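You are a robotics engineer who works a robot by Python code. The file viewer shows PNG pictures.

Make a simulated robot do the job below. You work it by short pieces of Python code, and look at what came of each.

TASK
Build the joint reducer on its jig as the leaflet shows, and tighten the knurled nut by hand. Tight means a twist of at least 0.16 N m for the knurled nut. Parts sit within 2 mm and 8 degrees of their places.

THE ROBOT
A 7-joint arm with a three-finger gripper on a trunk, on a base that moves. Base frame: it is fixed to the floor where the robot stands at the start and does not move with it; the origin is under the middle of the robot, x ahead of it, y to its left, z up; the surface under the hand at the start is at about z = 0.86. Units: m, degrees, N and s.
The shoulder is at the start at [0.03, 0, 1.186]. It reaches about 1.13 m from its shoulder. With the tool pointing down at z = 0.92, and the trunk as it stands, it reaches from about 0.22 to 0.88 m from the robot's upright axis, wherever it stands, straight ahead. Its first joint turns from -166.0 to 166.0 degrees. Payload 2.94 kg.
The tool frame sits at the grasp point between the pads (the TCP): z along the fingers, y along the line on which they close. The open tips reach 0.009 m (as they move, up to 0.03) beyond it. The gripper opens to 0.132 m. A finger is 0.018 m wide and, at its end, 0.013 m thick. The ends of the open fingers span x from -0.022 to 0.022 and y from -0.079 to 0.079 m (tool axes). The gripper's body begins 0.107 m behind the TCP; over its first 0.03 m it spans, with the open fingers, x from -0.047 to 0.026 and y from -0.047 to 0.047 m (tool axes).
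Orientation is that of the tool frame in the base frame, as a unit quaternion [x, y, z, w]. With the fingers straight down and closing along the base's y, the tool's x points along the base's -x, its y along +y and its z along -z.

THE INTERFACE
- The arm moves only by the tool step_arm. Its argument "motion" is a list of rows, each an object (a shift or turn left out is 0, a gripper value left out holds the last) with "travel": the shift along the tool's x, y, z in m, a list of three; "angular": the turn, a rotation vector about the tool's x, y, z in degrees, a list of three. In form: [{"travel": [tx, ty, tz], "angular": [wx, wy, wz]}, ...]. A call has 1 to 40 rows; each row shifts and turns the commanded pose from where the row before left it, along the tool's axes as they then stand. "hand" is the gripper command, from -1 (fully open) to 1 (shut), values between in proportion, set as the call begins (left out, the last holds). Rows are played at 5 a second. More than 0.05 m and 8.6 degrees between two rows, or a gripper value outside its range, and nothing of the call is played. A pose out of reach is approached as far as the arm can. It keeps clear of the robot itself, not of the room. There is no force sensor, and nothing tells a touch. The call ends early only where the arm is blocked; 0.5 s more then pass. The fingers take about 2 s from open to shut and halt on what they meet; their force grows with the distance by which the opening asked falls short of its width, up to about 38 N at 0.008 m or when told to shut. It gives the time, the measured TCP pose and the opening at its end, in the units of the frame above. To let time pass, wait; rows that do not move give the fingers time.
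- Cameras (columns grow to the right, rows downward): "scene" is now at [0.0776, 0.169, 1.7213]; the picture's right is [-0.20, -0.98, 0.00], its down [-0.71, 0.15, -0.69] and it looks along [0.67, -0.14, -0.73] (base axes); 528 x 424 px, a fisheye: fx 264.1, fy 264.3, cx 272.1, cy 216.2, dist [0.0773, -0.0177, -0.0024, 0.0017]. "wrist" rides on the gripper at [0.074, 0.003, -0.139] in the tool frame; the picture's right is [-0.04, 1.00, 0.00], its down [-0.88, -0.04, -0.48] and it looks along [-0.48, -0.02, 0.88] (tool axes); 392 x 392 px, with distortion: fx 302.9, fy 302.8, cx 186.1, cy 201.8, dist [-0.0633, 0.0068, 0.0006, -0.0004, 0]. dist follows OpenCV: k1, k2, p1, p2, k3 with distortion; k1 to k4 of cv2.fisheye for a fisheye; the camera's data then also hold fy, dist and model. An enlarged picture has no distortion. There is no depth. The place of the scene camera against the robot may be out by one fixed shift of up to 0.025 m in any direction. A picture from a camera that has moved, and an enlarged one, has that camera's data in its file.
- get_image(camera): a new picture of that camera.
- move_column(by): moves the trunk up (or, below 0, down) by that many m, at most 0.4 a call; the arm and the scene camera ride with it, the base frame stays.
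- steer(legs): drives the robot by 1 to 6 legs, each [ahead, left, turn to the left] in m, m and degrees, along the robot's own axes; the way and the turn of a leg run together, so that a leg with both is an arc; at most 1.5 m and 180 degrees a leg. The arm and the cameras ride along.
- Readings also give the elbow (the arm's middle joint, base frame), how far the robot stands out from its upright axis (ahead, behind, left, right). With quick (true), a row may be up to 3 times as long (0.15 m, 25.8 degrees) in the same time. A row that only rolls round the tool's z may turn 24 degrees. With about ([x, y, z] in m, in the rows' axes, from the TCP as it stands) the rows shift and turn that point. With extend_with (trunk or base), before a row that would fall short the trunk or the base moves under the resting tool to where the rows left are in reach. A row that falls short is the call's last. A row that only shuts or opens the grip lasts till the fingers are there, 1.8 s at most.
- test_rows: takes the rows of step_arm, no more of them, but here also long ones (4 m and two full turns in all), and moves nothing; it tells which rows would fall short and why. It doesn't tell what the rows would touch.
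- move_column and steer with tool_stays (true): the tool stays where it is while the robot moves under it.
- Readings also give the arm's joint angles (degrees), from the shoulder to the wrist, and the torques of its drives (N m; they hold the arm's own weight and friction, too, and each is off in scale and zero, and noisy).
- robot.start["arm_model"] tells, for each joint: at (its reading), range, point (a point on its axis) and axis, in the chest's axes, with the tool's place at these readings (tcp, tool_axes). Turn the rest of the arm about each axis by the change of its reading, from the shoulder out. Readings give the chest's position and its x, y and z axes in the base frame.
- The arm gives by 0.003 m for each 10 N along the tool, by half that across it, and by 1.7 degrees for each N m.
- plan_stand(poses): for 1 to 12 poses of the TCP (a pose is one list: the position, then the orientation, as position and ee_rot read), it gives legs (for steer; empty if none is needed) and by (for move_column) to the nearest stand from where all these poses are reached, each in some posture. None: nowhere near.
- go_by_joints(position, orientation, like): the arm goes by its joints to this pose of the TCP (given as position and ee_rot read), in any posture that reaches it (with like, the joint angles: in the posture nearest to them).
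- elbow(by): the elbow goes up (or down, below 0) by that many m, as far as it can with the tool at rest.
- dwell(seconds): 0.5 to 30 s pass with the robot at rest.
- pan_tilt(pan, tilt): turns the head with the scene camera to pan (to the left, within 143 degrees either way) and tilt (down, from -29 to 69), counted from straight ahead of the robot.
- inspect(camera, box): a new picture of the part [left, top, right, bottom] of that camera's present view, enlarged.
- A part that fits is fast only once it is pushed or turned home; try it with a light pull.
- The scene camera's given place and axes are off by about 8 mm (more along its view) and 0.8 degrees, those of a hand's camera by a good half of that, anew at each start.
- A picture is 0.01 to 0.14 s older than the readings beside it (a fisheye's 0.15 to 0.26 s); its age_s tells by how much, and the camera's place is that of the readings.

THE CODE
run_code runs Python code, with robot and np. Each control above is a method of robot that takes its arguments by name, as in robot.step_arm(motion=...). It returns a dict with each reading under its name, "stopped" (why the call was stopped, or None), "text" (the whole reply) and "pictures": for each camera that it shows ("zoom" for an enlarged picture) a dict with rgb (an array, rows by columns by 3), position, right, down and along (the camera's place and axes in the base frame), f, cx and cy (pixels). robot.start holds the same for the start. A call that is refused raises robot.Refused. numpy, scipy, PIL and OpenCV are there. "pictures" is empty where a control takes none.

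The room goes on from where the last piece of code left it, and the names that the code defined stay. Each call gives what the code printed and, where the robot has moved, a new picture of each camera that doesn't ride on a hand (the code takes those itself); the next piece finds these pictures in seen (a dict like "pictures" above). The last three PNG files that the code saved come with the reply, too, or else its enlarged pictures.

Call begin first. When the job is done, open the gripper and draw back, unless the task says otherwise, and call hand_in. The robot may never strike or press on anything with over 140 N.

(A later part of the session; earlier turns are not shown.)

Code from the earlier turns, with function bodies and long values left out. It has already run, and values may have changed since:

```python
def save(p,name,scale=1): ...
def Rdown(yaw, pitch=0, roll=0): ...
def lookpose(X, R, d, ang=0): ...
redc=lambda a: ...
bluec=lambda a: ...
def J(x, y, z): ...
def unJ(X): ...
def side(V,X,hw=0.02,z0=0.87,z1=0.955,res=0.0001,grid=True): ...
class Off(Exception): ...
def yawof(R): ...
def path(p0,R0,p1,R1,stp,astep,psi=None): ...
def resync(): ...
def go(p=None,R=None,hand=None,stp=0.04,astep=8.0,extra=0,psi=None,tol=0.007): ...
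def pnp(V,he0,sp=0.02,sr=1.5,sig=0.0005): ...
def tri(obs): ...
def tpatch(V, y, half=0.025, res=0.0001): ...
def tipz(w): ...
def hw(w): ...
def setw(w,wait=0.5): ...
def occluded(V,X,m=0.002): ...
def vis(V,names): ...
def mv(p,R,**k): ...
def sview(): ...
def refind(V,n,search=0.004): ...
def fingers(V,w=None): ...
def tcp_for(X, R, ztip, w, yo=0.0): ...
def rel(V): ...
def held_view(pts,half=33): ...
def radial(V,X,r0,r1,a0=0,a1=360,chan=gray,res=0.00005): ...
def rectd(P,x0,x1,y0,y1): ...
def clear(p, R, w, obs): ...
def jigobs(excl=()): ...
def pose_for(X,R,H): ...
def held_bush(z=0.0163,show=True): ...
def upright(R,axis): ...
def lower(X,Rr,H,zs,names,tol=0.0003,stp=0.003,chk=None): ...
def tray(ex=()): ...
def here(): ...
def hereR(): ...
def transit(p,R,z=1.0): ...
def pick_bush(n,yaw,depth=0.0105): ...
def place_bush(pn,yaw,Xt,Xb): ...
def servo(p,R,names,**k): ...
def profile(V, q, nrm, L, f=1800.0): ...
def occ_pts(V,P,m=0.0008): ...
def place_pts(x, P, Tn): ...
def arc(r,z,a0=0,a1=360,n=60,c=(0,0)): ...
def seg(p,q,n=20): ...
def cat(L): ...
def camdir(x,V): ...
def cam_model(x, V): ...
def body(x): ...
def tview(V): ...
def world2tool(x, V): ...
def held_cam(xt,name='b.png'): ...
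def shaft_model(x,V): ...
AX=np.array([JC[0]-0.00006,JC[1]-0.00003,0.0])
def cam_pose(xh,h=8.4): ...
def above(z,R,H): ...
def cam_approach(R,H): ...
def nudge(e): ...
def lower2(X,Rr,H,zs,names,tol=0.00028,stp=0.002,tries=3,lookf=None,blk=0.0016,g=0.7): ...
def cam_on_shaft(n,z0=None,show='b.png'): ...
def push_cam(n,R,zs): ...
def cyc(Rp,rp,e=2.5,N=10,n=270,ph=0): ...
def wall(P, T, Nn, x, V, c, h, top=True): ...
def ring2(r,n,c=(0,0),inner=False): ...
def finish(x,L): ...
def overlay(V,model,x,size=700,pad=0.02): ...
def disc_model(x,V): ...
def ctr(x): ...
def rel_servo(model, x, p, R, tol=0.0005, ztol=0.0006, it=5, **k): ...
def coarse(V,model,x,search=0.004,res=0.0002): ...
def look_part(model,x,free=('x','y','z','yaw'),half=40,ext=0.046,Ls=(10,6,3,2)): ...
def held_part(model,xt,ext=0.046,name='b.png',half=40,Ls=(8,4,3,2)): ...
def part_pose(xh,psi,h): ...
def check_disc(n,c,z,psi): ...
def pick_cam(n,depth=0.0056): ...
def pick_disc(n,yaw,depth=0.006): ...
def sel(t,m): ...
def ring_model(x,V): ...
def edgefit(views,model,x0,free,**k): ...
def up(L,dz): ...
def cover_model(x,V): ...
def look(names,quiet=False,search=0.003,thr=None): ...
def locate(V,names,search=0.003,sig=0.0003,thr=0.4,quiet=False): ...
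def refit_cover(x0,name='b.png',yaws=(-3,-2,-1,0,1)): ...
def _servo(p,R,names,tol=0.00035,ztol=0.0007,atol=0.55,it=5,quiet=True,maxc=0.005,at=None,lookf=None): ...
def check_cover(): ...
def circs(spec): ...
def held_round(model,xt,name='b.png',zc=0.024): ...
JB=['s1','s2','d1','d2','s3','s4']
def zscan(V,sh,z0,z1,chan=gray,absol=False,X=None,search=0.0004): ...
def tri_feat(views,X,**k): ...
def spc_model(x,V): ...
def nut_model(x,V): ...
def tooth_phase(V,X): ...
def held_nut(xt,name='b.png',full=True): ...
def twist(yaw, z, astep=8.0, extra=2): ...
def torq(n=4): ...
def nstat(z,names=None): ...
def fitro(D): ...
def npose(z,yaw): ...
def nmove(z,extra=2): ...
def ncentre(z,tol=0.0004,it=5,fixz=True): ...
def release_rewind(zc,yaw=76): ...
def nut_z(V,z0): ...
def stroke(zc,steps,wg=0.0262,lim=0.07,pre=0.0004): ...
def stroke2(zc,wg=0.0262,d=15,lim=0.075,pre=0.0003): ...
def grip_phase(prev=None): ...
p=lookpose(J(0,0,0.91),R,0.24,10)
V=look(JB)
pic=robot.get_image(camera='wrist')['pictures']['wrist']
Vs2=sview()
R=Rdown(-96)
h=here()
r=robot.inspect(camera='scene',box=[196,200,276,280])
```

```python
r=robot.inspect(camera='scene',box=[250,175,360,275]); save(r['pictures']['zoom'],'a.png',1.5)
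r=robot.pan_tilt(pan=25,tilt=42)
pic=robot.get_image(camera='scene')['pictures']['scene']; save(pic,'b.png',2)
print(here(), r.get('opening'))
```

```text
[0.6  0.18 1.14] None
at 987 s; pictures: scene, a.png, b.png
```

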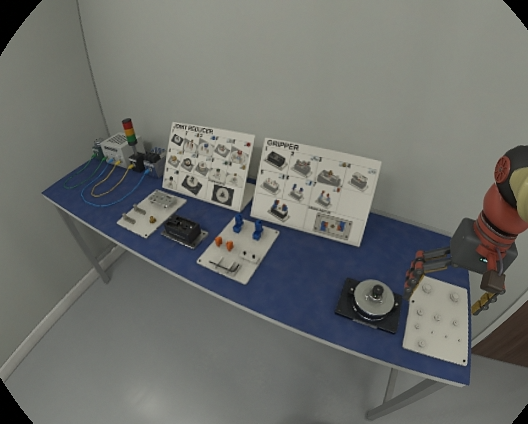

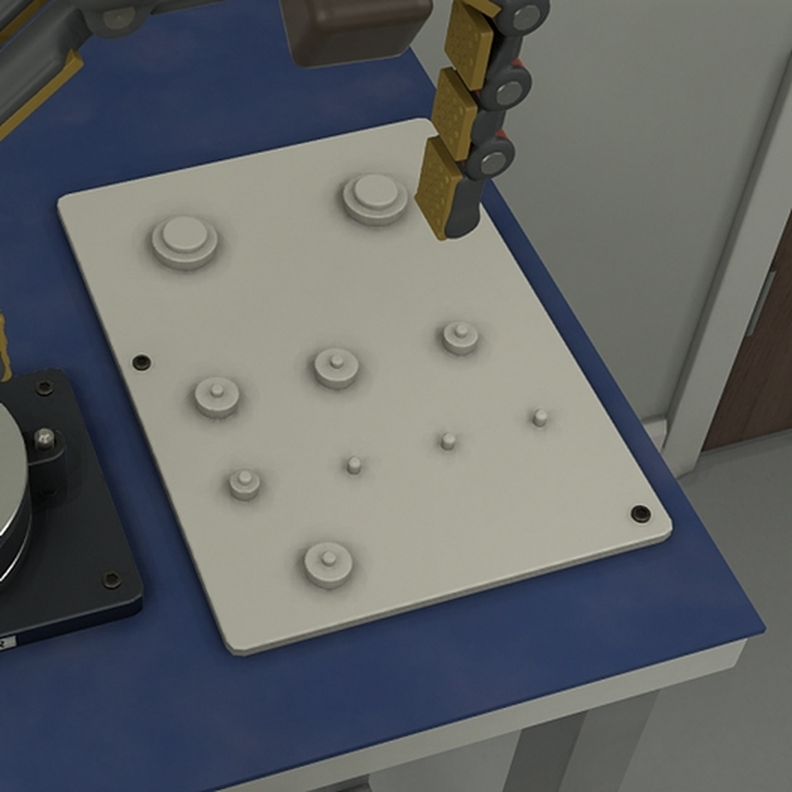

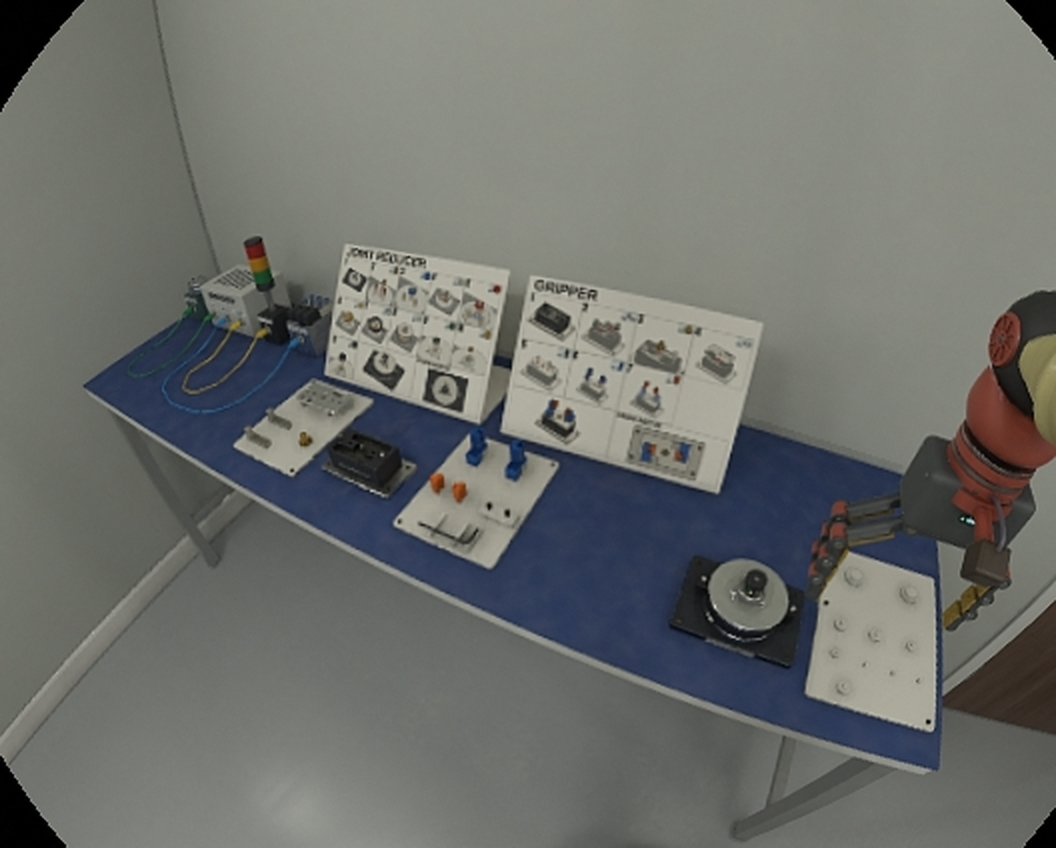

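Request:
hand_in()

```text
Handed in.
```

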